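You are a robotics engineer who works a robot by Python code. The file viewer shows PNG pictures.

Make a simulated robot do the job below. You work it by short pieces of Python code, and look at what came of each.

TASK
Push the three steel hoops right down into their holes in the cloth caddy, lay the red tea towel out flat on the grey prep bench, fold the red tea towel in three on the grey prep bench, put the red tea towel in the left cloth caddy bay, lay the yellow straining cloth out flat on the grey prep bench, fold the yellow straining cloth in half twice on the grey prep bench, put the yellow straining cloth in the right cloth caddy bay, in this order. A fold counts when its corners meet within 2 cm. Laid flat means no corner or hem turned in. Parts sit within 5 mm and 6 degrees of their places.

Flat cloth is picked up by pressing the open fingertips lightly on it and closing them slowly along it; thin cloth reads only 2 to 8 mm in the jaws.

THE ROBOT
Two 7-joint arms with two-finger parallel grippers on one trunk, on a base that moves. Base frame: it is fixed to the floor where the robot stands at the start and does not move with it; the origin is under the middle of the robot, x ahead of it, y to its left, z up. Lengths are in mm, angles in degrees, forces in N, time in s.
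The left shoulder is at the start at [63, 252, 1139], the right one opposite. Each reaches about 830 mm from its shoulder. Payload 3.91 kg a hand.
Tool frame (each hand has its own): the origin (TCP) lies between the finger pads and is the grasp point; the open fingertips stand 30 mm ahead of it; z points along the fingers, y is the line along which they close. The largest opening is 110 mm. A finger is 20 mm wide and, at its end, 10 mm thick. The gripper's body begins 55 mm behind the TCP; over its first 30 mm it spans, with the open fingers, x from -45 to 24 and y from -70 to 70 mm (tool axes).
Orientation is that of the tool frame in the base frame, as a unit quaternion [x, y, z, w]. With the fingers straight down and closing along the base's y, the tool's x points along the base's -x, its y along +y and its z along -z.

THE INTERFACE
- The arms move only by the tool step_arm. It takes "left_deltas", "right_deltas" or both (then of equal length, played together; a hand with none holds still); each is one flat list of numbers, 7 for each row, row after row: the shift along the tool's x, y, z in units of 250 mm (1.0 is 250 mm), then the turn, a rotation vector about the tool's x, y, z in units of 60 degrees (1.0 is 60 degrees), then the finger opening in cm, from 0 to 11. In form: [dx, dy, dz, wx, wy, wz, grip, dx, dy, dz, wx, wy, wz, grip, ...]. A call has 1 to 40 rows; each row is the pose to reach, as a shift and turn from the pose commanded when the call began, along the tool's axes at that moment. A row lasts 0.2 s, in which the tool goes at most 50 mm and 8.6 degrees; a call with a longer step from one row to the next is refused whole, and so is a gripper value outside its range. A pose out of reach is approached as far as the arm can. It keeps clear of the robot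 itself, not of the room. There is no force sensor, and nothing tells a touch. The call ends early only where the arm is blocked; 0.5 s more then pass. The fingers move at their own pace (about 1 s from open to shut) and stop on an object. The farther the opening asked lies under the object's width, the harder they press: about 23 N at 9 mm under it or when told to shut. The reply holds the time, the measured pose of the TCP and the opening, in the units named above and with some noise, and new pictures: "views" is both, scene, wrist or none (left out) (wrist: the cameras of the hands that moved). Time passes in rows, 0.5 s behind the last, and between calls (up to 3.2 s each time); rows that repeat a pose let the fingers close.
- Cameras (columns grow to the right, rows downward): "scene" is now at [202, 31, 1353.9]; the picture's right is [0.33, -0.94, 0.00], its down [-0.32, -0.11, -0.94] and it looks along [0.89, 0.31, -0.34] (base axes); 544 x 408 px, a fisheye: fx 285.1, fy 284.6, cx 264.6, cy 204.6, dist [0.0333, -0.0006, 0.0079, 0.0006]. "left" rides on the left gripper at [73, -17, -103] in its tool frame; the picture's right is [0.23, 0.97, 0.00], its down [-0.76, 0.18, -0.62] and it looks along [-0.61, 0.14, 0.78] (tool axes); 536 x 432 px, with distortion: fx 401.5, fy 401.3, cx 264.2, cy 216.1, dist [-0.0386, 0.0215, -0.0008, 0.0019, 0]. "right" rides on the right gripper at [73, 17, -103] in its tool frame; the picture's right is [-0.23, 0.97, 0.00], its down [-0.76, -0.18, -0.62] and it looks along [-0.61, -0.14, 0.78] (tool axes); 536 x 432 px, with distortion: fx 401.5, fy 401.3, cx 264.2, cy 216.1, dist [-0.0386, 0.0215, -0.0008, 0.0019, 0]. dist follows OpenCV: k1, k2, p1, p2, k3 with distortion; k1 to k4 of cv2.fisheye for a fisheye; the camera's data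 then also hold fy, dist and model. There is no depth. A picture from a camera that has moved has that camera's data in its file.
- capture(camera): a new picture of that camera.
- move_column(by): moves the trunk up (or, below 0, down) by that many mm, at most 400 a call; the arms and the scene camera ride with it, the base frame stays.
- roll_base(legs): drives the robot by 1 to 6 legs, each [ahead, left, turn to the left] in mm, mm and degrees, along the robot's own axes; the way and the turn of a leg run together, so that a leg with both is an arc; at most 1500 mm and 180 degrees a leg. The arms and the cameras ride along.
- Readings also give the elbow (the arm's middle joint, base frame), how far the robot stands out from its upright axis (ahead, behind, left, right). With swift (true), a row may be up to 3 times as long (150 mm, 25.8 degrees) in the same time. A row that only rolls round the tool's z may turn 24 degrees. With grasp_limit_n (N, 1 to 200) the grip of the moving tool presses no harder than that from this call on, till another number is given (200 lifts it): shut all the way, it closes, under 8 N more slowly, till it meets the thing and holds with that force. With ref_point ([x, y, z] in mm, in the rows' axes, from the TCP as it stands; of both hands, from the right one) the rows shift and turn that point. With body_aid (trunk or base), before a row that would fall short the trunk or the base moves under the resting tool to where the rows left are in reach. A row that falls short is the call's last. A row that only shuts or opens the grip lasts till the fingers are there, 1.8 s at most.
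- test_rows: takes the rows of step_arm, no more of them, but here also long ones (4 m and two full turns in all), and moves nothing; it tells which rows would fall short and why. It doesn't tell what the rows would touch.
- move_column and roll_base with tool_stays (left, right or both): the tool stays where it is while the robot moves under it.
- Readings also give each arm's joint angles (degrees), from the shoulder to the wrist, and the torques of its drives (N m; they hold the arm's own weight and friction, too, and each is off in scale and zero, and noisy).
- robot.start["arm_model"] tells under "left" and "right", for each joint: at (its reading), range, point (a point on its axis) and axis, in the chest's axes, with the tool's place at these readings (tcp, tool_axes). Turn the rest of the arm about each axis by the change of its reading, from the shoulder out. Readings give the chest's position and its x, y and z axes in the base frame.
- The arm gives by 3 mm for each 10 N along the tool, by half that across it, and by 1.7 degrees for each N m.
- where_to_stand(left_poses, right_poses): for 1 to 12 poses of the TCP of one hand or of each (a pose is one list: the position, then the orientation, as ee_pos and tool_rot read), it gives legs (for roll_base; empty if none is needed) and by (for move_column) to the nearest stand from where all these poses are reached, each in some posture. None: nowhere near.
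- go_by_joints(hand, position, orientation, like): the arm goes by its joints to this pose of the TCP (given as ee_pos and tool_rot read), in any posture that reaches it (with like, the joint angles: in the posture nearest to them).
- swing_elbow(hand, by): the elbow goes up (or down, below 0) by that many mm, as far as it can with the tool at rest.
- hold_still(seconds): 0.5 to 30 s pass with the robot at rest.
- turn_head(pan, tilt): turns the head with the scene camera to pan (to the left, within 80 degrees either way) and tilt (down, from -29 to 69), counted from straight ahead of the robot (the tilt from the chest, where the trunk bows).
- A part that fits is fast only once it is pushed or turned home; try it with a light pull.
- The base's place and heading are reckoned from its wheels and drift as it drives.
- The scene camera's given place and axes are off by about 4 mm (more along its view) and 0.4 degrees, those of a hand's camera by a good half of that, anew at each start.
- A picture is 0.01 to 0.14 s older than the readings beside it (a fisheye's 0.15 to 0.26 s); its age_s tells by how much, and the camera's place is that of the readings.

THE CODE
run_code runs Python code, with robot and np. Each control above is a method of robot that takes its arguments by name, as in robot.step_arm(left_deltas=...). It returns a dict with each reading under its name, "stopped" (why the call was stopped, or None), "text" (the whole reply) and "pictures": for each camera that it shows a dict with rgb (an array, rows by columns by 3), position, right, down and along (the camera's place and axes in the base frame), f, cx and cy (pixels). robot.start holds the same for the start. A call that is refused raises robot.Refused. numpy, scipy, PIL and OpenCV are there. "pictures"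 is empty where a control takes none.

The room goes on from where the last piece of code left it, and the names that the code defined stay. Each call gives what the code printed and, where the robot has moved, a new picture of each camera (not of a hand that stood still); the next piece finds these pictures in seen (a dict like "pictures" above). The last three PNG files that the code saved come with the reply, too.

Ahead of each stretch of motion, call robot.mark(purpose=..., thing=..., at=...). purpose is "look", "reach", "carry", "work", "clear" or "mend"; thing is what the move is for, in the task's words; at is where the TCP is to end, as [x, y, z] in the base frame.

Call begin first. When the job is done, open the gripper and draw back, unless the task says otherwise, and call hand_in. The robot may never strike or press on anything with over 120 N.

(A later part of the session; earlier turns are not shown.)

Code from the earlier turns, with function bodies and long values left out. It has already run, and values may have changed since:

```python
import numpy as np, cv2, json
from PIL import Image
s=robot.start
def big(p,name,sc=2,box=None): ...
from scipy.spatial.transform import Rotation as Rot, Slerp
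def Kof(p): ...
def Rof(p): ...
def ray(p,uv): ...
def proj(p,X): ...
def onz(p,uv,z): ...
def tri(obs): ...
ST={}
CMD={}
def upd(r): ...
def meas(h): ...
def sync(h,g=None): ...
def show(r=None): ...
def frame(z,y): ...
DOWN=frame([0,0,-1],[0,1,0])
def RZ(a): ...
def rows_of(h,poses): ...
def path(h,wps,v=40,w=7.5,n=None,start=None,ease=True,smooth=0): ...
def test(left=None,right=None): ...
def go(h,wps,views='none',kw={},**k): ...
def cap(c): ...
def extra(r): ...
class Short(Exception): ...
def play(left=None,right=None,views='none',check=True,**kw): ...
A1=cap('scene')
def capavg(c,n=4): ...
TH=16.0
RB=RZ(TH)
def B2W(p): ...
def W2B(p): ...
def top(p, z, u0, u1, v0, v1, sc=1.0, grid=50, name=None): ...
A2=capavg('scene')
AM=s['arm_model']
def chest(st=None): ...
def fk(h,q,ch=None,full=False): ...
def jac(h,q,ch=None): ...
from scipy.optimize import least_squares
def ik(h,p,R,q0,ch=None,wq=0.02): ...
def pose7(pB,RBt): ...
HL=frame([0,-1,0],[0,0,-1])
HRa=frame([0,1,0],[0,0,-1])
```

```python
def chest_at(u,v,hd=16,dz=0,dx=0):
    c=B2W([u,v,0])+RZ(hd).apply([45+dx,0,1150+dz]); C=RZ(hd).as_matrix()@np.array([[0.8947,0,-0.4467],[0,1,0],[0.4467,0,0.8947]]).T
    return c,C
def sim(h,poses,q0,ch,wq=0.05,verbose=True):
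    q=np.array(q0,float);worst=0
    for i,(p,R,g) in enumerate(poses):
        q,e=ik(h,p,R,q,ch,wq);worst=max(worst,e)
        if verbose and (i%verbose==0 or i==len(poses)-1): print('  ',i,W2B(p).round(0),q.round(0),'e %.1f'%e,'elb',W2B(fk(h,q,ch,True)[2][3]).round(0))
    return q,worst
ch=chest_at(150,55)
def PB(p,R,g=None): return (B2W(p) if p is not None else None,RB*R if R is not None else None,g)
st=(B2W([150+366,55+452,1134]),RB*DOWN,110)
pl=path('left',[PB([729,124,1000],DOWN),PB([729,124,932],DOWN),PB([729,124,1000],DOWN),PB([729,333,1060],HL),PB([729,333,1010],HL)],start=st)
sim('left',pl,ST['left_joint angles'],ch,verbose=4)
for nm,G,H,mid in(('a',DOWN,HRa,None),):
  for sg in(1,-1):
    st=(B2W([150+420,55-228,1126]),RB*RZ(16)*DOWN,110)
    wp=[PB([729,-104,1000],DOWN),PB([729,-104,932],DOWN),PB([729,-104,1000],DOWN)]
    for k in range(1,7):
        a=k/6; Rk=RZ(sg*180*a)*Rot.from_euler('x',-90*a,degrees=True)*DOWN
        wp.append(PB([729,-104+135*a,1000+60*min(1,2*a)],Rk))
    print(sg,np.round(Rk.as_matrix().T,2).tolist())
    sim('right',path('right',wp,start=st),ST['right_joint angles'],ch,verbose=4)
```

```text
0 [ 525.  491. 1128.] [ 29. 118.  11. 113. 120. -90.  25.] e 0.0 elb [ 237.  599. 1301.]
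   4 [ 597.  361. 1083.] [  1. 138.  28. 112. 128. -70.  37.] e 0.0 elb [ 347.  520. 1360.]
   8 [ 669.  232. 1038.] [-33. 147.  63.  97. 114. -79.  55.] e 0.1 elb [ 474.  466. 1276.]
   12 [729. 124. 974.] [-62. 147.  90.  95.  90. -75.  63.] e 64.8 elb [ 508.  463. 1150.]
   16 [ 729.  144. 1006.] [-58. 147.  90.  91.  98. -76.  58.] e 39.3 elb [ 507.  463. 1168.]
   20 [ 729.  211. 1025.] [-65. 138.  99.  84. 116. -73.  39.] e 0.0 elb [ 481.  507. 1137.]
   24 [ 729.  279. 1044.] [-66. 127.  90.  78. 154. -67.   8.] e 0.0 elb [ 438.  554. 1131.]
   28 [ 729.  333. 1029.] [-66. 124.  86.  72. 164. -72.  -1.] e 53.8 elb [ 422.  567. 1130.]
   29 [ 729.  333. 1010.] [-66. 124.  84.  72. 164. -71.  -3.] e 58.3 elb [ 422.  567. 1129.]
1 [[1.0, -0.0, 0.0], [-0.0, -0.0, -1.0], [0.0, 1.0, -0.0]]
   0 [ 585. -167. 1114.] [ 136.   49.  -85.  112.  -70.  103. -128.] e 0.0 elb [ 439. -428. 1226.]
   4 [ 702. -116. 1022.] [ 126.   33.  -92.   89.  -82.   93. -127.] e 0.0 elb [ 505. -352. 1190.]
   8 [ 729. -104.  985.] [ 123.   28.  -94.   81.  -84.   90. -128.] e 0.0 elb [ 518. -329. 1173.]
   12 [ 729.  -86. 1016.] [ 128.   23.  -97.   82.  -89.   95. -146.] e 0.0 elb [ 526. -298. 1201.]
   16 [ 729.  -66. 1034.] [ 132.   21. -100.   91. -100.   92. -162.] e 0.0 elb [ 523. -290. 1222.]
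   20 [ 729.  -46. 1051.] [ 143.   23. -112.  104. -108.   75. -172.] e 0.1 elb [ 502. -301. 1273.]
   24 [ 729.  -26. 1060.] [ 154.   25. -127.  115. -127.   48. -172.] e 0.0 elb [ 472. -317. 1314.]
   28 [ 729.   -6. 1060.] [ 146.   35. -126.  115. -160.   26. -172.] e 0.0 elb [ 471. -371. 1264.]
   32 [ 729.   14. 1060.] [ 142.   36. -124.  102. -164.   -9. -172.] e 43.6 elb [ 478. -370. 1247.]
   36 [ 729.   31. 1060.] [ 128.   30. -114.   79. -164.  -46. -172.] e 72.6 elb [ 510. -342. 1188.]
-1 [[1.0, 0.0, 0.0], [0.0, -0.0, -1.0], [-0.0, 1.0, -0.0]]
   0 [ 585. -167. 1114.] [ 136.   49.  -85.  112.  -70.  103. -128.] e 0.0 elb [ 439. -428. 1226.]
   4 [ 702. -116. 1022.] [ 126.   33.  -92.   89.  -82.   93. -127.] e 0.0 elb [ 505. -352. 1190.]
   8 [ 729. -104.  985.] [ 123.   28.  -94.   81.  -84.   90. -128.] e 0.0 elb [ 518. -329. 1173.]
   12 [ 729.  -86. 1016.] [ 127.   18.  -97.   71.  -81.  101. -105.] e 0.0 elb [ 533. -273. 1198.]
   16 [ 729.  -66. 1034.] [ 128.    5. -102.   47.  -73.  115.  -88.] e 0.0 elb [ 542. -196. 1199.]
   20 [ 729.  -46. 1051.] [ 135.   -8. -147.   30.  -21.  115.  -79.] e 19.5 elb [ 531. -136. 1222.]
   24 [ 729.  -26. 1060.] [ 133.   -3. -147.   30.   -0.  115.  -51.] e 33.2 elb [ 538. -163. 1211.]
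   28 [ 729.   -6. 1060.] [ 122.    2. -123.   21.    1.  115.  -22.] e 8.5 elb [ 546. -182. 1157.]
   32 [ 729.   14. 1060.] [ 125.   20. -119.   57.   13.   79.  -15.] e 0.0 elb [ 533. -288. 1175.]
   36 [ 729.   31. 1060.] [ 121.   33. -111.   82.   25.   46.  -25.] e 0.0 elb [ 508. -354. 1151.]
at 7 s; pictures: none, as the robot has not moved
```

```python
import time
rng=np.random.default_rng(0)
def ikn(h,p,R,q0,ch,it=60,lim=True,center=0.0):
    rg=np.array(AM[h]['range']);q=np.array(q0,float);Rm=R.as_matrix()
    for k in range(it):
        t,Rt,pts,ax=fk(h,q,ch,True)
        e=np.r_[(p-t)/1000,0.3*Rot.from_matrix(Rm@Rt.T).as_rotvec()]
        J=np.r_[np.cross(ax,t-pts).T/1000,0.3*ax.T]
        if np.linalg.norm(e)<2e-4 and k>0: break
        dq=J.T@np.linalg.solve(J@J.T+1e-4*np.eye(6),e)
        dq*=min(1,0.4/np.abs(dq).max()); q=q+np.degrees(dq)
        if lim: q=np.clip(q,rg[:,0],rg[:,1])
    return q,np.linalg.norm(e)*1000
def sols(h,p,R,ch,n=60):
    rg=np.array(AM[h]['range']);out=[]
    for _ in range(n):
        q,e=ikn(h,p,R,rng.uniform(rg[:,0],rg[:,1]),ch,40)
        if e<1 and all(np.abs(q-o).max()>14 for o in out): out.append(q)
    out.sort(key=lambda q:(np.sign(q[5]),q[1]>90,fk(h,q,ch,True)[2][3][2]))
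    return out
def margin(h,q):
    rg=np.array(AM[h]['range']);return np.minimum(q-rg[:,0],rg[:,1]-q).min()
t0=time.time()
for h,p,R in(('left',[729,124,932],DOWN),('left',[729,333,1015],HL),('right',[729,-104,932],DOWN),('right',[729,31,1015],HRa),('right',[729,-104,932],RZ(180)*DOWN),('right',[729,31,1015],frame([0,1,0],[0,0,1]))):
    print(h,p)
    for q in sols(h,B2W(p),RB*R,ch): print('   ',q.round(0),'m %.0f'%margin(h,q),W2B(fk(h,q,ch,True)[2][3]).round(0))
print(time.time()-t0)
```

```text
left [729, 124, 932]
    [  92.    8.  -51.   74.   54. -113.   50.] m 2 [ 523.  329. 1018.]
    [107.  15. -77.  74.  78. -97.  57.] m 18 [ 538.  365. 1092.]
    [119.  16. -97.  74.  94. -84.  58.] m 31 [ 541.  367. 1151.]
    [ 134.   10. -123.   74.  116.  -68.   53.] m 24 [ 535.  341. 1224.]
    [ 101.   13.  -68.   74. -110.  103. -125.] m 12 [ 534.  356. 1065.]
    [ 115.   16.  -91.   74.  -91.   88. -122.] m 27 [ 541.  369. 1133.]
    [ 143.    2. -141.   74.  -43.   58. -135.] m 6 [ 522.  300. 1268.]
left [729, 333, 1015]
    [  70.   21.    8.   64.  106. -106.   21.] m 9 [446. 430. 935.]
    [ 72.  38. -22.  64. 133. -90.  12.] m 25 [424. 503. 972.]
    [ 83.  49. -53.  64. 157. -81.   0.] m 7 [ 421.  542. 1027.]
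    [ 117.   51. -115.   64. -164.  -80.  -23.] m 0 [ 443.  549. 1128.]
    [ 125.   48. -132.   64. -153.  -82.  -29.] m 11 [ 454.  538. 1155.]
    [ -63.  129.   64.   64. -164.  -80.  -23.] m 0 [ 443.  549. 1128.]
    [ -56.  132.   48.   64. -153.  -82.  -29.] m 10 [ 454.  538. 1155.]
    [  72.   13.   22.   64.  -87.  115. -157.] m 0 [462. 392. 935.]
    [  69.   23.    5.   64.  -71.  104. -159.] m 11 [442. 440. 937.]
    [  75.   42.  -32.   64.  -39.   86. -172.] m 0 [422. 519. 989.]
    [100.  53. -84.  64.  -4.  79. 168.] m 4 [ 429.  554. 1078.]
    [-44. 147.  12.  64.  55.  94. 137.] m 0 [ 490.  483. 1205.]
right [729, -104, 932]
    [  98.   25.  -64.   81.   71. -104.   50.] m 11 [ 514. -315. 1056.]
    [ 131.   25. -116.   81.  106.  -73.   51.] m 31 [ 519. -315. 1205.]
    [ 142.   18. -136.   81.  123.  -61.   45.] m 11 [ 515. -280. 1258.]
    [  90.   20.  -49.   81. -122.  113. -135.] m 2 [ 508. -291. 1015.]
    [ 108.   28.  -79.   81.  -99.   95. -128.] m 20 [ 517. -328. 1099.]
    [ 137.   22. -128.   81.  -64.   66. -132.] m 19 [ 517. -297. 1237.]
right [729, 31, 1015]
    [  66.    5.  -13.   79.   97.  -78. -153.] m 19 [ 447. -217.  903.]
    [  68.  -21.   21.   79.   65. -105. -157.] m 2 [442. -89. 923.]
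    [  76.   23.  -42.   79.  126.  -58. -161.] m 11 [ 465. -306.  951.]
    [ 111.   33. -104.   79. -164.  -46.  156.] m 0 [ 507. -353. 1106.]
    [ 119.   30. -117.   79. -149.  -49.  146.] m 15 [ 514. -342. 1140.]
    [  65.  -10.    6.   79. -101.   94.   27.] m 13 [ 442. -144.  903.]
    [ 68.  11. -22.  79. -74.  71.  26.] m 34 [ 452. -251.  914.]
    [ 75.  22. -41.  79. -55.  59.  19.] m 45 [ 465. -304.  949.]
    [ 90.  32. -69.  79. -25.  47.   2.] m 55 [ 485. -348. 1018.]
    [108.  33. -98.  79.   9.  45. -20.] m 49 [ 503. -355. 1091.]
    [ 115.   32. -110.   79.   24.   47.  -29.] m 37 [ 510. -348. 1123.]
right [729, -104, 932]
    [  88.   19.  -46.   81.   55. -115. -136.] m 0 [ 506. -284. 1007.]
    [ 100.   26.  -66.   81.   72. -103. -130.] m 12 [ 514. -317. 1061.]
    [ 116.   29.  -93.   81.   90.  -87. -127.] m 28 [ 519. -330. 1138.]
    [ 134.   24. -122.   81.  111.  -69. -131.] m 25 [ 518. -307. 1221.]
    [  99.   25.  -65.   81. -109.  104.   50.] m 11 [ 514. -316. 1057.]
    [113.  29. -88.  81. -93.  90.  53.] m 25 [ 519. -330. 1123.]
    [ 122.   28. -102.   81.  -83.   81.   52.] m 34 [ 520. -327. 1166.]
    [ 141.   18. -135.   81.  -58.   61.   45.] m 12 [ 515. -282. 1255.]
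    [ 147.   12. -147.   81.  -43.   54.   38.] m 0 [ 510. -248. 1285.]
right [729, 31, 1015]
    [ 65.  -7.   2.  79.  83. -91.  27.] m 16 [ 442. -157.  901.]
    [ 72.  18. -33.  79. 116. -64.  22.] m 41 [ 459. -284.  932.]
    [ 80.  26. -51.  79. 135. -54.  14.] m 29 [ 472. -324.  972.]
    [ 111.   33. -104.   79. -164.  -46.  -24.] m 0 [ 507. -353. 1106.]
    [ 126.   26. -130.   79. -134.  -54.  -42.] m 17 [ 521. -323. 1173.]
    [ 134.   18. -147.   79. -117.  -63.  -50.] m 0 [ 527. -285. 1212.]
    [  65.   -2.   -4.   79.  -91.   86. -152.] m 20 [ 444. -183.  900.]
    [  67.  -19.   18.   79. -112.  103. -156.] m 4 [442. -99. 918.]
    [  77.   24.  -46.   79.  -50.   56. -163.] m 9 [ 468. -315.  961.]
    [  85.   30.  -61.   79.  -34.   50. -172.] m 0 [ 479. -339.  997.]
    [ 98.  33. -83.  79.  -9.  45. 172.] m 0 [ 494. -355. 1053.]
    [ 113.   32. -108.   79.   21.   46.  153.] m 19 [ 509. -350. 1116.]
11.643832921981812
at 7 s; pictures: none, as the robot has not moved
```

```python
def base_B():
    b=ST['robot x, y, heading'];return W2B([b[0],b[1],0])[:2],b[2]
robot.mark(purpose='reach',thing='steel hoops',at=[float(x) for x in B2W([516,507,1134])])
r=upd(robot.roll_base(legs=[[143,74,15.9]]));print(extra(r))
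r=upd(robot.turn_head(pan=0,tilt=46));print(extra(r))
sync('left');sync('right');show();print(base_B())
A3=capavg('scene');L3=capavg('left');R3=capavg('right')
big(A3,'a.png',2)
```

```text
[]
[]
left [ 359.7  625.  1135.1] z [0.002, 0.0, -1.0] y [-0.267, 0.964, -0.0] gap 110.4 err [0. 0. 0.] rerr 0.0
   q [32.7, 115.5, 8.3, 112.4, 119.2, -93.4, 23.8] tq [10.62, 15.02, 5.94, -2.03, 0.08, 0.12, 0.09] elb [52.3, 642.8, 1289.8]
right [ 595.4  -15.7 1125.7] z [-0.001, -0.002, -1.0] y [-0.522, 0.853, -0.001] gap 110.0 err [0. 0. 0.] rerr 0.0
   q [137.5, 50.1, -84.4, 113.8, -68.1, 104.2, -128.9] tq [15.44, -2.11, 6.95, -2.53, 0.02, -0.01, 0.06] elb [531.0, -304.8, 1230.8]
t 10.2 stopped None base [128.4, 93.8, 15.6] chest [170.7, 103.5, 1150.9] trunk [-405.0, 109.0] out [471.0, 289.0, 628.0, 555.0]
(array([149.28,  54.77]), 15.6)
at 10 s; pictures: scene, right, left, a.png
```

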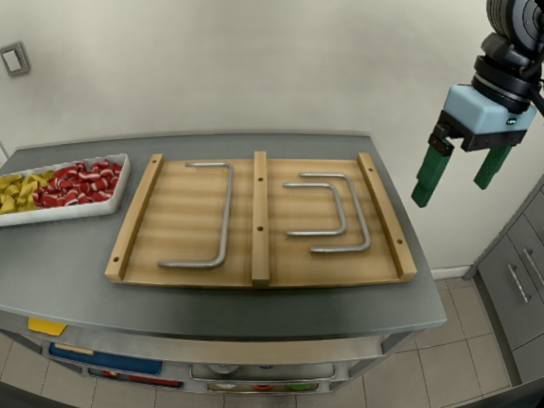

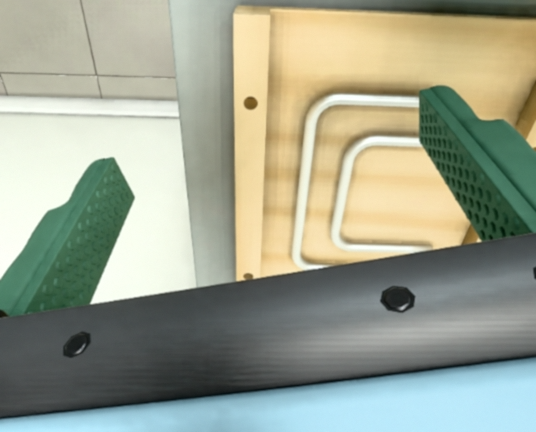

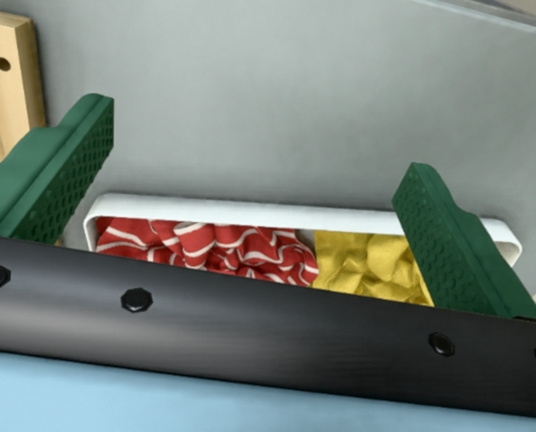

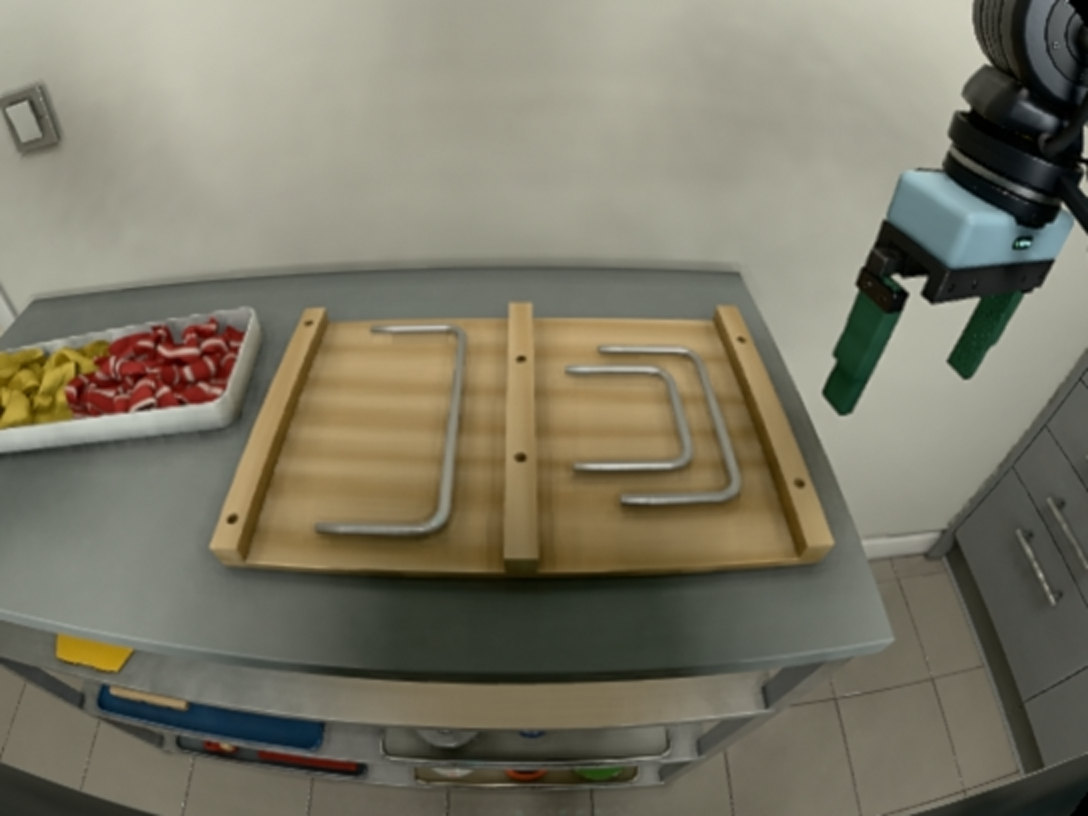

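```python
def hole(p,uv,rad,dbg=False):
    g=p['rgb'][...,0].astype(float); c=np.array(uv,float)
    for _ in range(3):
        x0,y0=int(round(c[0])),int(round(c[1]));R_=int(rad+2)
        ys,xs=np.mgrid[y0-R_:y0+R_+1,x0-R_:x0+R_+1]
        ok=(xs>=0)&(ys>=0)&(xs<g.shape[1])&(ys<g.shape[0])
        w=g[np.clip(ys,0,g.shape[0]-1),np.clip(xs,0,g.shape[1]-1)];d=np.hypot(xs-c[0],ys-c[1])
        bg=np.median(w[(d>rad-1)&(d<rad+1)]);lo=w[d<rad].min()
        a=np.clip(((bg-w)/(bg-lo)-0.15)/0.55,0,1)*(d<rad)*ok
        c=np.array([(a*xs).sum(),(a*ys).sum()])/a.sum()
    if dbg: print('area',a.sum(),'dia px',2*np.sqrt(a.sum()/np.pi))
    return c
H3={k:hole(A3,uv,3.5) for k,uv in dict(Ln=(116,259.5),Lf=(154,161.5),Mn=(260,228.5),Mf=(260,179),Rn=(399.5,241.5),Rf=(370.5,169.5)).items()}
print(H3)
a=hole(R3,(250,103),10,True);b=hole(L3,(4,65),9,True)
X,e=tri([(A3,H3['Rn']),(R3,a)]);print(W2B(X),e,np.linalg.norm(X-R3['position']))
X,e=tri([(A3,H3['Ln']),(L3,b)]);print(W2B(X),e)
for k,uv in H3.items(): print(k,W2B(onz(A3,uv,927)))
big(R3,'a.png',4,(220,0,460,290))
top(A3,905,550,920,-230,350,2.0,name='b.png');
```

```text
{'Ln': array([115.76, 259.15]), 'Lf': array([153.83, 161.14]), 'Mn': array([260.02, 228.4 ]), 'Mf': array([260.13, 179.15]), 'Rn': array([399.34, 241.23]), 'Rf': array([370.36, 169.45])}
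area 142.46753246753246 dia px 13.468307101432721
area 116.39651837524178 dia px 12.173768934263984
[ 614.9  -187.15  939.13] [array([0. , 0.1]), array([0. , 0.2])] 312.8719792467269
[586.38 307.91 927.06] [array([-0.1,  0.7]), array([-0.3,  1.6])]
Ln [587.93 308.19 927.  ]
Lf [864.41 310.01 927.  ]
Mn [659.74  56.46 927.  ]
Mf [792.26  56.6  927.  ]
Rn [ 623.82 -194.79  927.  ]
Rf [ 827.74 -193.99  927.  ]
at 10 s; pictures: a.png, b.png
```

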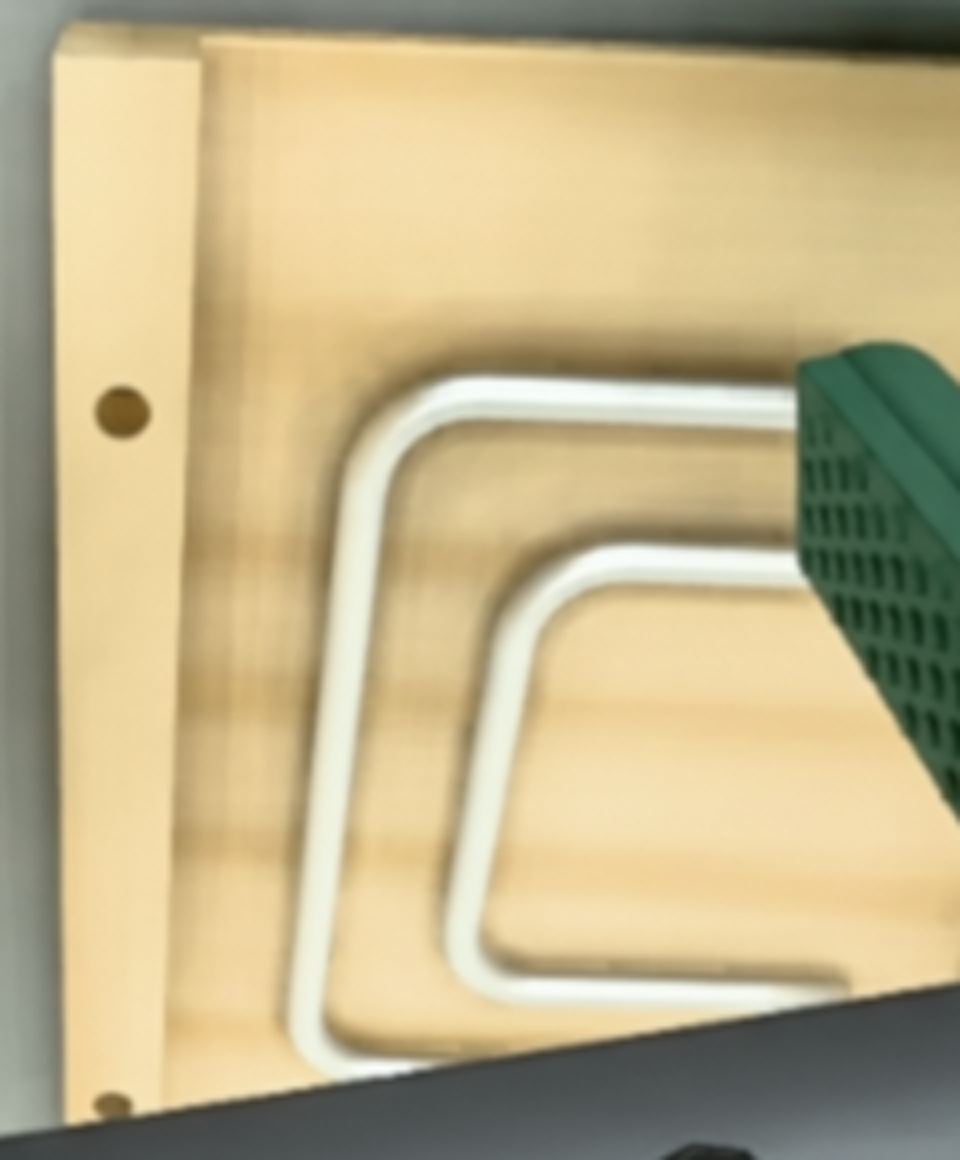

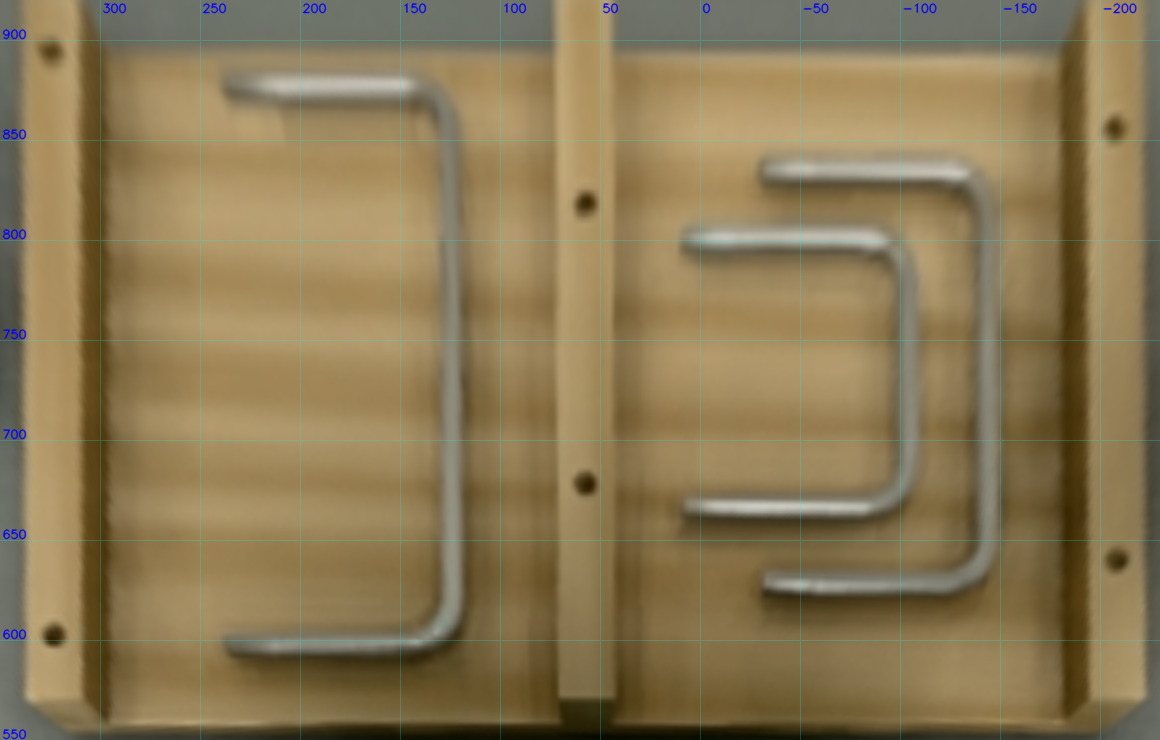

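```python
ch=chest()
qL,e=ik('left',B2W([732,124,1050]),RB*DOWN,[108,20,-75,80,76,-98,57],ch,0.05);print(qL,e)
pl=path('left',[PB([732,124,932],DOWN),PB([732,124,945],DOWN),PB([729,334,1060],HL),PB([729,334,1015],HL)],start=(B2W([732,124,1050]),RB*DOWN,110))
sim('left',pl,qL,ch,verbose=3)
def WATCH(pitch,side=1,yaw=0):
    a=np.radians(pitch); z=np.array([0,side*np.cos(a),-np.sin(a)]);x=np.array([0,side*np.sin(a),np.cos(a)])
    return RZ(yaw)*frame(z,np.cross(z,x))
def camof(h,p,R):
    M=R.as_matrix();sg=1 if h=='right' else -1
    d=dict(L3); d['position']=p+M@[73,17*sg,-103]
    d['right']=M@[-0.2275*sg,0.9738,0];d['down']=M@[-0.7614,-0.1777*sg,-0.6235];d['along']=M@[-0.6071,-0.142*sg,0.7818]
    return d
for pit,yw in((20,0),(20,-10),(30,-10),(30,10)):
    Rw=WATCH(pit,1,yw);c=camof('right',B2W([715,90,1060]),RB*Rw)
    print(pit,yw,W2B(c['position']),proj(c,B2W([[588,309,933],[864,309,933],[588,309,1050],[864,309,1050]])).round(0).tolist())
pr=path('right',[PB([700,-70,1070],WATCH(25,1,-5)),PB([715,90,1060],WATCH(25,1,-5))])
print(test(right=pr));sim('right',pr,ST['right_joint angles'],ch,verbose=3)
```

```text
[ 116.14   13.51  -71.27   70.19   83.32 -107.5    56.13] 0.024794635808871885
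   0 [ 732.  124. 1031.] [ 114.   14.  -72.   71.   82. -106.   56.] e 0.0 elb [ 543.  354. 1140.]
   3 [732. 126. 946.] [107.  16. -75.  74.  78. -98.  56.] e 0.0 elb [ 538.  365. 1095.]
   6 [731. 176. 974.] [100.  30. -63.  82.  88. -89.  49.] e 0.0 elb [ 507.  447. 1073.]
   9 [ 731.  227. 1001.] [ 92.  40. -51.  83. 103. -83.  37.] e 0.0 elb [ 469.  497. 1048.]
   12 [ 730.  278. 1029.] [ 83.  43. -38.  77. 121. -82.  25.] e 0.0 elb [ 440.  518. 1023.]
   15 [ 729.  328. 1057.] [ 77.  43. -28.  68. 137. -87.  16.] e 0.0 elb [ 427.  518. 1000.]
   17 [ 729.  334. 1015.] [ 73.  41. -27.  64. 138. -88.  10.] e 0.0 elb [422. 510. 983.]
20 0 [ 732.     18.18 1163.83] [[141.0, 102.0], [453.0, 30.0], [61.0, -24.0], [490.0, -151.0]]
20 -10 [ 719.27   16.32 1163.83] [[102.0, 131.0], [396.0, 25.0], [5.0, 11.0], [408.0, -143.0]]
30 -10 [ 722.59   35.15 1174.72] [[82.0, 86.0], [393.0, -37.0], [-39.0, -41.0], [417.0, -245.0]]
30 10 [ 740.89   41.05 1174.72] [[164.0, 26.0], [517.0, -16.0], [83.0, -125.0], [629.0, -259.0]]
every row is in reach
   0 [ 572. -176. 1124.] [ 137.   50.  -85.  112.  -67.  104. -127.] e 0.0 elb [ 428. -436. 1229.]
   3 [ 595. -157. 1114.] [ 133.   48.  -86.  102.  -60.   99. -116.] e 0.0 elb [ 441. -427. 1217.]
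   6 [ 619. -137. 1104.] [ 129.   47.  -86.   95.  -53.   92. -104.] e 0.0 elb [ 450. -423. 1201.]
   9 [ 642. -118. 1094.] [125.  47. -87.  91. -46.  83. -93.] e 0.0 elb [ 453. -424. 1183.]
   12 [ 666.  -98. 1084.] [121.  48. -87.  91. -41.  71. -81.] e 0.0 elb [ 451. -429. 1165.]
   15 [ 689.  -79. 1074.] [118.  49. -88.  93. -37.  55. -68.] e 0.0 elb [ 447. -434. 1149.]
   18 [ 706.   -6. 1066.] [118.  41. -91.  93. -39.  41. -58.] e 0.0 elb [ 476. -399. 1147.]
   21 [ 715.   90. 1060.] [119.  27. -94.  87. -42.  34. -53.] e 0.0 elb [ 516. -329. 1154.]
at 10 s; pictures: scene
```

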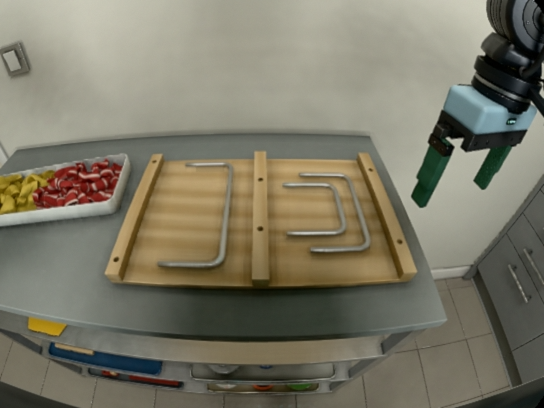

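```python
def fl(x): return [float(a) for a in x]
def mark(purpose,thing,pB): robot.mark(purpose=purpose,thing=thing,at=fl(B2W(pB)))
def joints(h,pB,RBt,like=None):
    a=dict(hand=h,position=fl(B2W(pB)),orientation=fl((RB*RBt).as_quat()))
    if like is not None: a['like']=fl(like)
    r=upd(robot.go_by_joints(**a)); print(extra(r)); CMD[h]=[B2W(pB),RB*RBt,CMD[h][2]]
    return r
mark('reach','large steel hoop',[732,124,1050])
joints('left',[732,124,1050],DOWN,qL)
mark('look','large steel hoop and its holes',[690,-80,1060])
go('right',[PB([690,-80,1060],WATCH(12,1,-5),0)],w=8.3)
show()
A4=capavg('scene');L4=capavg('left');R4=capavg('right')
big(L4,'a.png',2);big(R4,'b.png',2)
```

```text
[]
NOTE ["right joints allow a turn about the tool's z of: [290.0, -120.0]"]
left [ 669.2  321.3 1050.5] z [-0.002, -0.002, -1.0] y [-0.273, 0.962, -0.002] gap 110.4 err [-0.26  0.34  0.5 ] rerr 0.2
   q [118.0, 14.1, -74.4, 70.1, 86.2, -105.7, 56.2] tq [29.8, -0.46, 6.07, 0.71, 0.1, 0.09, -0.03] elb [421.3, 491.0, 1160.6]
right [ 685.6  112.7 1059.3] z [-0.186, 0.959, -0.211] y [0.982, 0.19, -0.002] gap 0.0 err [ 0.28 -0.59 -0.7 ] rerr 0.3
   q [107.1, 53.5, -84.5, 96.5, -22.2, 43.5, -78.6] tq [18.36, 0.94, 8.49, 0.72, 0.59, -0.23, 0.0] elb [534.1, -313.7, 1109.0]
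t 18.5 stopped None base [128.4, 93.8, 15.6] chest [170.0, 102.5, 1150.5] trunk [-405.0, 109.0] out [635.0, 289.0, 381.0, 572.0]
at 18 s; pictures: scene, right, left, a.png, b.png
```

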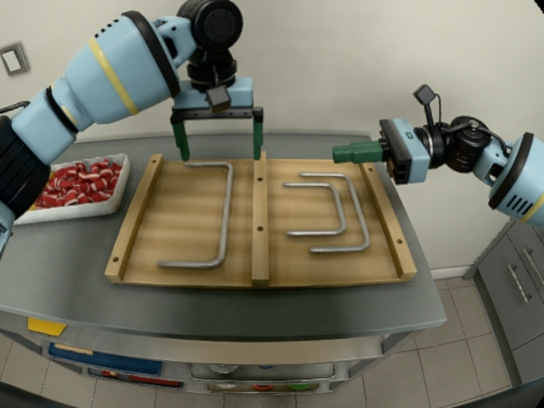

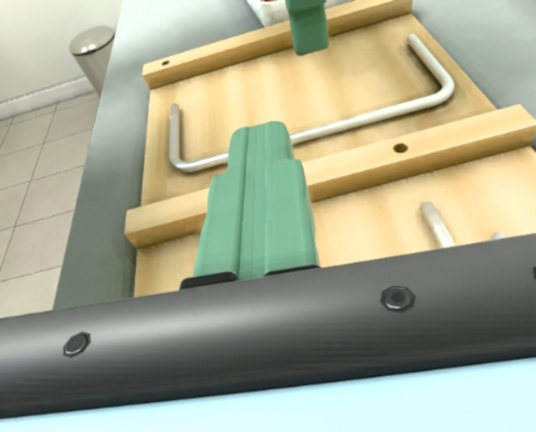

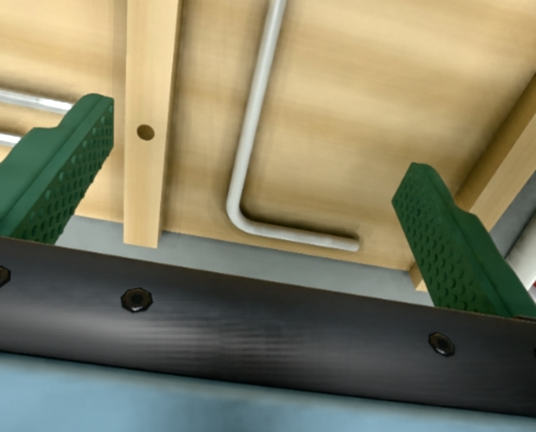

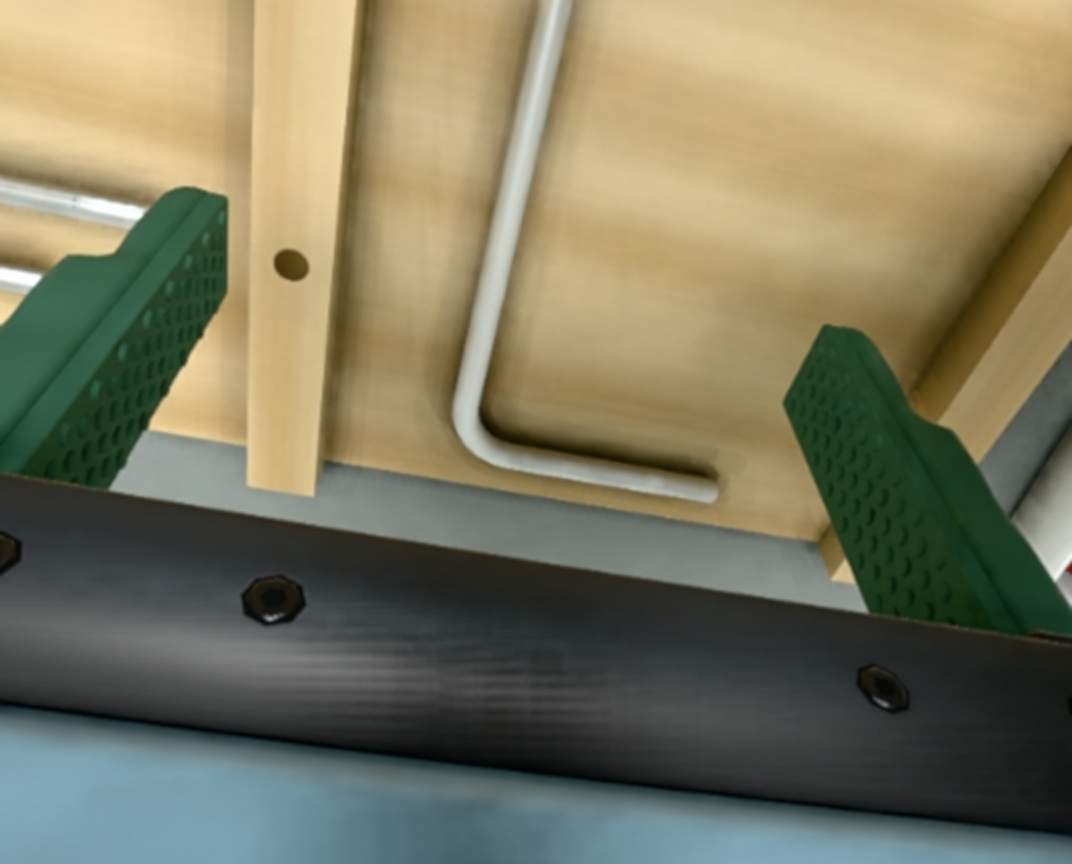

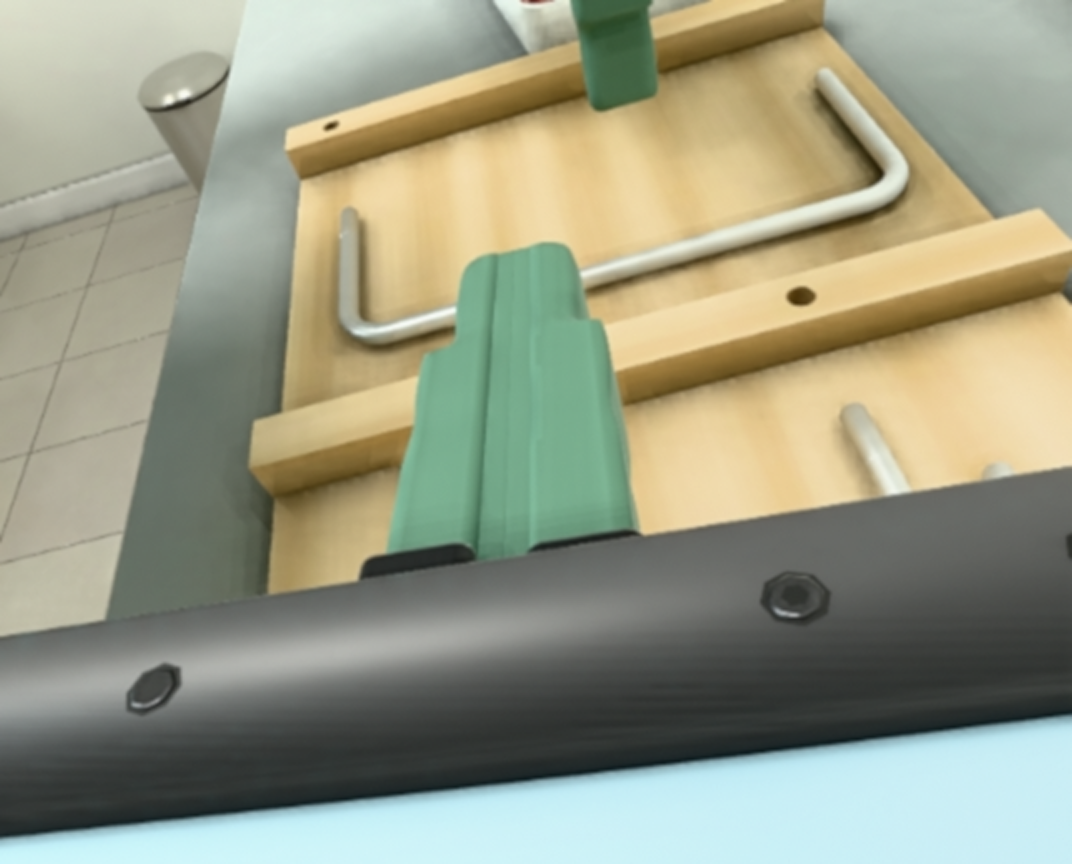

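```python
CAL={c:np.zeros(6) for c in('scene','left','right')}
def cal(p,c,x=None):
    x=CAL[c] if x is None else x
    R=Rof(p); q=dict(p); R2=R@Rot.from_rotvec(np.radians(x[3:])).as_matrix()
    q['position']=p['position']+R@x[:3]; q['right'],q['down'],q['along']=R2.T; return q
def h2(x,y,sc=2,o=(0,0)): return ((x+.5)/sc-.5+o[0],(y+.5)/sc-.5+o[1])
def crops(items,name,sc=8,r=16,cols=6):
    ims=[]
    for p,uv,lab in items:
        x0,y0=int(round(uv[0]))-r,int(round(uv[1]))-r
        im=cv2.copyMakeBorder(p['rgb'],60,60,60,60,cv2.BORDER_CONSTANT)[y0+60:y0+60+2*r,x0+60:x0+60+2*r]
        im=cv2.resize(im,None,fx=sc,fy=sc,interpolation=cv2.INTER_CUBIC)
        c=(int(round((uv[0]-x0+.5)*sc-.5)),int(round((uv[1]-y0+.5)*sc-.5)))
        cv2.drawMarker(im,c,(255,0,0),cv2.MARKER_CROSS,9,1);cv2.putText(im,lab,(2,12),0,.45,(0,0,255),1);ims.append(im)
    while len(ims)%cols: ims.append(ims[0]*0)
    Image.fromarray(np.vstack([np.hstack(ims[i:i+cols]) for i in range(0,len(ims),cols)])).save(name)
OBS=[]
def ob(c,p,k,uv,sg): OBS.append((c,p,k,np.array(uv,float),sg))
for k,uv in H3.items(): ob('scene',A3,k,uv,.2)
ob('right',R3,'Rn',a,.2);ob('left',L3,'Ln',b+[-.3,0],.6);ob('right',R3,'Rf',h2(112,1106,4,(220,0)),.6)
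ob('right',R4,'Ln',hole(R4,(165.5,62.5),5),.3);ob('right',R4,'Mf',hole(R4,(400.3,147.7),9),.2);ob('left',L4,'Mf',hole(L4,(145.3,132),12,True),.2)
ob('right',R4,'cMn+',h2(252,420),.8);ob('right',R4,'cMn-',h2(250,468),.8);ob('right',R4,'cMf+',h2(1040,209),.8)
ob('right',R4,'cLn+',h2(288,129),.8);ob('right',R4,'cLn-',h2(286,150),.8)
ob('left',L4,'cMf-',h2(248,487),.6);ob('left',L4,'cMf+',h2(314,496),.6)
ob('right',R3,'cRn-',h2(54,57,4,(220,0)),.6);ob('right',R3,'cRn+',h2(200,57,4,(220,0)),.6)
ob('scene',A3,'cMn+',h2(503,558),.6);ob('scene',A3,'cMn-',h2(539,558),.6);ob('scene',A3,'cMf+',h2(508,303),.6);ob('scene',A3,'cMf-',h2(532,303),.6)
ob('scene',A3,'cLn+',h2(209,546),.6);ob('scene',A3,'cLn-',h2(238,550),.6);ob('scene',A3,'cRn-',h2(834,542),.6);ob('scene',A3,'cRn+',h2(807,546),.6)
def caddy_pts(g):
    u,v,z,yaw,dv,sL,sM,sR,hl,hw=g; P={}
    for n,vv,sp in(('L',dv,sL),('M',0,sM),('R',-dv,sR)):
        for e,sg in(('n',-1),('f',1)):
            P[n+e]=[sg*sp/2,vv,0];P['c'+n+e+'+']=[sg*hl,vv+hw,0];P['c'+n+e+'-']=[sg*hl,vv-hw,0]
    Rz=RZ(yaw).as_matrix()
    return {k:B2W(Rz@np.array(x)+[u,v,z]) for k,x in P.items()}
G=np.array([726,57,932,0,251,274,132,203,170,14.])
PRI={'scene':np.array([3,3,5,.4,.4,.4]),'left':np.array([1.7,1.7,2.8,.25,.25,.25]),'right':np.array([1.7,1.7,2.8,.25,.25,.25])}
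def ba(extra_res=None,x_extra=[]):
    global G
    def f(x):
        C=dict(zip(('scene','left','right'),x[10:28].reshape(3,6)));P=caddy_pts(x[:10]);r=[]
        for c,p,k,uv,sg in OBS: r+=list((proj(cal(p,c,C[c]),P[k])-uv)/np.hypot(sg,.15))
        for c in C: r+=list(C[c]/PRI[c])
        if extra_res: r+=list(extra_res(C,x[28:],x[:10]))
        return np.array(r)
    x0=np.r_[G,CAL['scene'],CAL['left'],CAL['right'],x_extra]
    o=least_squares(f,x0,loss='soft_l1',f_scale=2);x=o.x;G=x[:10]
    for c,y in zip(('scene','left','right'),x[10:28].reshape(3,6)): CAL[c]=y
    sd=np.sqrt(np.diag(np.linalg.inv(o.jac.T@o.jac)))
    print('G',G,'\nsd',sd[:10],'\n',CAL,'rms',np.sqrt(np.mean(o.fun**2)));return x[28:],sd[28:],o
ba()
P=caddy_pts(G)
for c,p,k,uv,sg in OBS: print(c,k,(proj(cal(p,c),P[k])-uv).round(1),end='; ')
crops([(p,uv,c[0]+k) for c,p,k,uv,sg in OBS],'a.png',sc=6,r=14,cols=8)
```

```text
area 218.65163081193614 dia px 16.685200114790067
G [721.84  57.93 923.73   0.36 246.88 269.81 129.52 199.38 164.14  12.9 ] 
sd [0.99 1.17 1.52 0.12 0.69 0.95 0.75 0.82 0.53 0.19] 
 {'scene': array([-1.93,  3.31,  9.83, -0.19,  0.05, -0.27]), 'left': array([-2.78, -1.06, -0.56, -0.  , -0.02,  0.11]), 'right': array([-0.54,  1.65,  0.99, -0.08, -0.24, -0.16])} rms 0.6511461105571551
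scene Ln [0.  0.1]; scene Lf [ 0.1 -0. ]; scene Mn [0.1 0. ]; scene Mf [-0.1  0. ]; scene Rn [-0.2 -0.2]; scene Rf [0.1 0. ]; right Rn [-0.  -0.1]; left Ln [ 0.4 -0. ]; right Rf [0.3 0. ]; right Ln [ 0.1 -0.1]; right Mf [0. 0.]; left Mf [-0.1 -0. ]; right cMn+ [0.7 0.3]; right cMn- [-1. -0.]; right cMf+ [-0.3 -0.3]; right cLn+ [-0.3 -0.1]; right cLn- [-0.6  0.1]; left cMf- [-0.2 -0.3]; left cMf+ [0.2 0.5]; right cRn- [-0.2 -0.1]; right cRn+ [0.4 1.2]; scene cMn+ [0.5 0.3]; scene cMn- [-0.5  0.1]; scene cMf+ [ 0.7 -0.2]; scene cMf- [-0.1 -0.2]; scene cLn+ [0.2 0.6]; scene cLn- [-1.1 -0.4]; scene cRn- [-0.2  0.6]; scene cRn+ [ 0.  -0.3];
at 18 s; pictures: a.png
```

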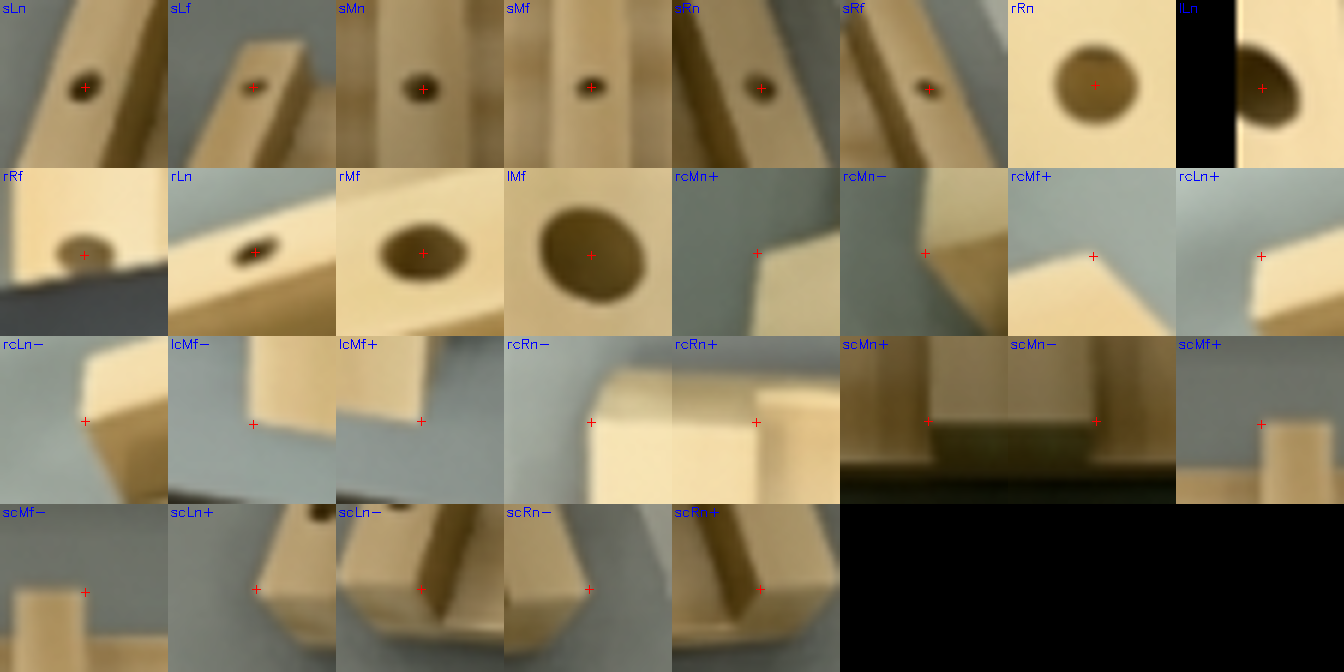

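```python
from scipy.ndimage import map_coordinates, gaussian_filter, gaussian_filter1d
def hoop_local(sp,l,rb=20,step=6):
    # x along crossbar, z along legs (toward tips); returns points, tangents, labels
    P=[];T=[];Lb=[]
    for x in np.arange(-sp/2+rb+2,sp/2-rb-1,step): P.append([x,0,0]);T.append([1,0,0]);Lb.append(0)
    for sg in(-1,1):
        for z in np.arange(rb+2,l-4,step): P.append([sg*sp/2,0,z]);T.append([0,0,1]);Lb.append(sg)
    return np.array(P,float),np.array(T,float),np.array(Lb)
def hoop_pose(x,R0): return B2W(x[:3]),RB*Rot.from_rotvec(np.radians(x[3:6]))*R0
FLAT=frame([0,1,0],[0,0,-1])   # legs to +v ; x=+u
UP=frame([0,0,-1],[0,-1,0])    # legs down ; x=+u
def sil(p,X,T,r):
    d=X-p['position'];n=np.cross(T,d);n/=np.linalg.norm(n,axis=1)[:,None]
    return proj(p,X+r*n),proj(p,X-r*n)
def handmask(p,c,gap):
    im=p['rgb'].astype(int);m=(im[...,1]>im[...,0]+12)&(im[...,1]>im[...,2]+6)&(im[...,1]>1.15*im[...,0])
    if c!='scene':
        ys,xs=np.mgrid[:432,:536]; m|=ys>((315-xs*80/536) if c=='right' else (236+xs*83/536))-2
    return cv2.dilate(m.astype(np.uint8),np.ones((7,7)))>0
def find_rod(p,c,pos,R,sp,l,r=5,search=4,step=5):
    Pl,Tl,Lb=hoop_local(sp,l,step=step);X=R.apply(Pl)+pos;T=R.apply(Tl);q=cal(p,c)
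    a,b=sil(q,X,T,r);im=p['rgb'].astype(float);m=handmask(p,c,0);out=[]
    t2=proj(q,X+T)-proj(q,X);t2/=np.linalg.norm(t2,axis=1)[:,None]
    for i in range(len(X)):
        mid=(a[i]+b[i])/2;n=np.array([-t2[i,1],t2[i,0]]);hw=abs((a[i]-b[i])@n)/2
        ss=np.arange(-hw-search-3,hw+search+3,.1);pts=mid+ss[:,None]*n
        if pts.min()<2 or pts[:,0].max()>im.shape[1]-3 or pts[:,1].max()>im.shape[0]-3: continue
        if m[pts[:,1].round().astype(int),pts[:,0].round().astype(int)].any(): continue
        prof=np.mean([[map_coordinates(im[...,k],[pts[:,1]+o*t2[i,1],pts[:,0]+o*t2[i,0]],order=1) for k in range(3)] for o in(-1.5,0,1.5)],0)
        g=np.sqrt((gaussian_filter1d(prof,5,axis=1,order=1)**2).sum(0))*10
        os_=np.arange(-search,search,.05);g1=np.interp(os_-hw,ss,g);g2=np.interp(os_+hw,ss,g);sc=np.sqrt(g1)+np.sqrt(g2)
        j=sc.argmax()
        if min(g1[j],g2[j])<4 or j in(0,len(os_)-1): continue
        out.append((Pl[i],mid+os_[j]*n,n,Lb[i]))
    return out
def draw_hoop(p,c,pos,R,sp,l,r=5,sc=3,box=None,found=None,holes=True):
    q=cal(p,c);im=p['rgb'];box=box or (0,0,im.shape[1],im.shape[0])
    im=cv2.resize(im[box[1]:box[3],box[0]:box[2]],None,fx=sc,fy=sc,interpolation=cv2.INTER_CUBIC)
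    def pt(uv,col,rad=1): cv2.circle(im,(int(round((uv[0]-box[0]+.5)*sc-.5)),int(round((uv[1]-box[1]+.5)*sc-.5))),rad,col,-1)
    Pl,Tl,Lb=hoop_local(sp,l,step=8);a,b=sil(q,R.apply(Pl)+pos,R.apply(Tl),r)
    for uv in np.r_[a,b]: pt(uv,(255,0,0))
    an=np.linspace(0,2*np.pi,16,endpoint=False)
    for sg in(-1,1):
        for uv in proj(q,R.apply(np.c_[sg*sp/2+r*np.cos(an),r*np.sin(an),np.full(16,l)])+pos): pt(uv,(255,0,255))
    if found:
        for f in found: pt(f[1],(0,0,255))
    return im
def rod_res(p,c,found,pos,R,x=None):
    if not found: return np.zeros(0)
    uv=np.atleast_2d(proj(cal(p,c,x),R.apply(np.array([f[0] for f in found]))+pos))
    return ((uv-np.array([f[1] for f in found]))*np.array([f[2] for f in found])).sum(1)
X,e=tri([(cal(L4,'left'),h2(717,490)),(cal(R4,'right'),h2(826,72)),(cal(A3,'scene'),h2(372,330))]);print(W2B(X),e)
X,e=tri([(cal(R4,'right'),h2(348,210)),(cal(A3,'scene'),h2(316,528))]);print(W2B(X),e)
xh=np.array([731,124,902,0,0,.4]);LL=112
views=[(L4,'left'),(R4,'right'),(A3,'scene')]
for it in range(3):
    F=[find_rod(p,c,*hoop_pose(xh,FLAT),270,LL,search=5 if it==0 else 2) for p,c in views]
    def er(C,x,g):
        x6=np.r_[x[:3],0,0,x[3]]
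        return np.r_[np.concatenate([rod_res(p,c,f,*hoop_pose(x6,FLAT),C[c]) for (p,c),f in zip(views,F)])/1.2,(g[5:8]-[270,130,200])/.2]
    x,sd,o=ba(er,xh[[0,1,2,5]]);xh=np.r_[x[:3],0,0,x[3]];print(xh,sd,[len(f) for f in F])
Image.fromarray(draw_hoop(L4,'left',*hoop_pose(xh,FLAT),270,LL,box=(200,0,400,270),sc=4,found=F[0])).save('a.png')
Image.fromarray(draw_hoop(R4,'right',*hoop_pose(xh,FLAT),270,LL,box=(150,10,470,190),sc=4,found=F[1])).save('b.png')
```

```text
[862.1  233.04 906.82] [array([-0.5,  0.7]), array([-1.1,  2. ]), array([-0.3, -0.6])]
[591.12 231.49 908.16] [array([-0.2,  0.6]), array([-0.2, -0.3])]
G [722.31  58.33 923.12   0.32 246.82 269.97 129.95 199.97 164.48  12.91] 
sd [0.89 1.04 1.36 0.09 0.57 0.19 0.19 0.19 0.3  0.2 ] 
 {'scene': array([-2.31,  3.73, 10.69, -0.17,  0.08, -0.24]), 'left': array([-2.73, -0.46, -0.93,  0.08,  0.13, -0.01]), 'right': array([-0.49,  1.16,  0.81, -0.14, -0.18, -0.06])} rms 1.0384444815054095
[728.66 123.34 905.5    0.     0.     0.53] [1.08 1.13 1.42 0.18] [47, 49, 82]
G [722.25  58.69 922.87   0.39 247.28 269.99 129.99 199.99 164.61  12.92] 
sd [0.88 1.02 1.33 0.09 0.56 0.19 0.19 0.19 0.28 0.19] 
 {'scene': array([-2.42,  4.17,  9.76, -0.15,  0.05, -0.29]), 'left': array([-2.5 , -0.57, -0.85,  0.03,  0.16,  0.11]), 'right': array([-0.78,  1.53,  1.08, -0.07, -0.14, -0.15])} rms 0.587923782071876
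[728.01 123.83 906.45   0.     0.     0.37] [0.98 1.08 1.34 0.17] [46, 67, 77]
G [722.28  58.8  922.76   0.41 247.4  270.   130.   200.   164.66  12.93] 
sd [0.88 1.02 1.34 0.09 0.56 0.19 0.19 0.19 0.28 0.19] 
 {'scene': array([-2.52,  4.1 ,  9.62, -0.17,  0.04, -0.31]), 'left': array([-2.44, -0.58, -0.82,  0.02,  0.17,  0.15]), 'right': array([-0.87,  1.7 ,  1.16, -0.05, -0.12, -0.19])} rms 0.5663915678807253
[727.97 124.   906.57   0.     0.     0.33] [0.98 1.08 1.34 0.17] [46, 65, 79]
at 18 s; pictures: a.png, b.png
```

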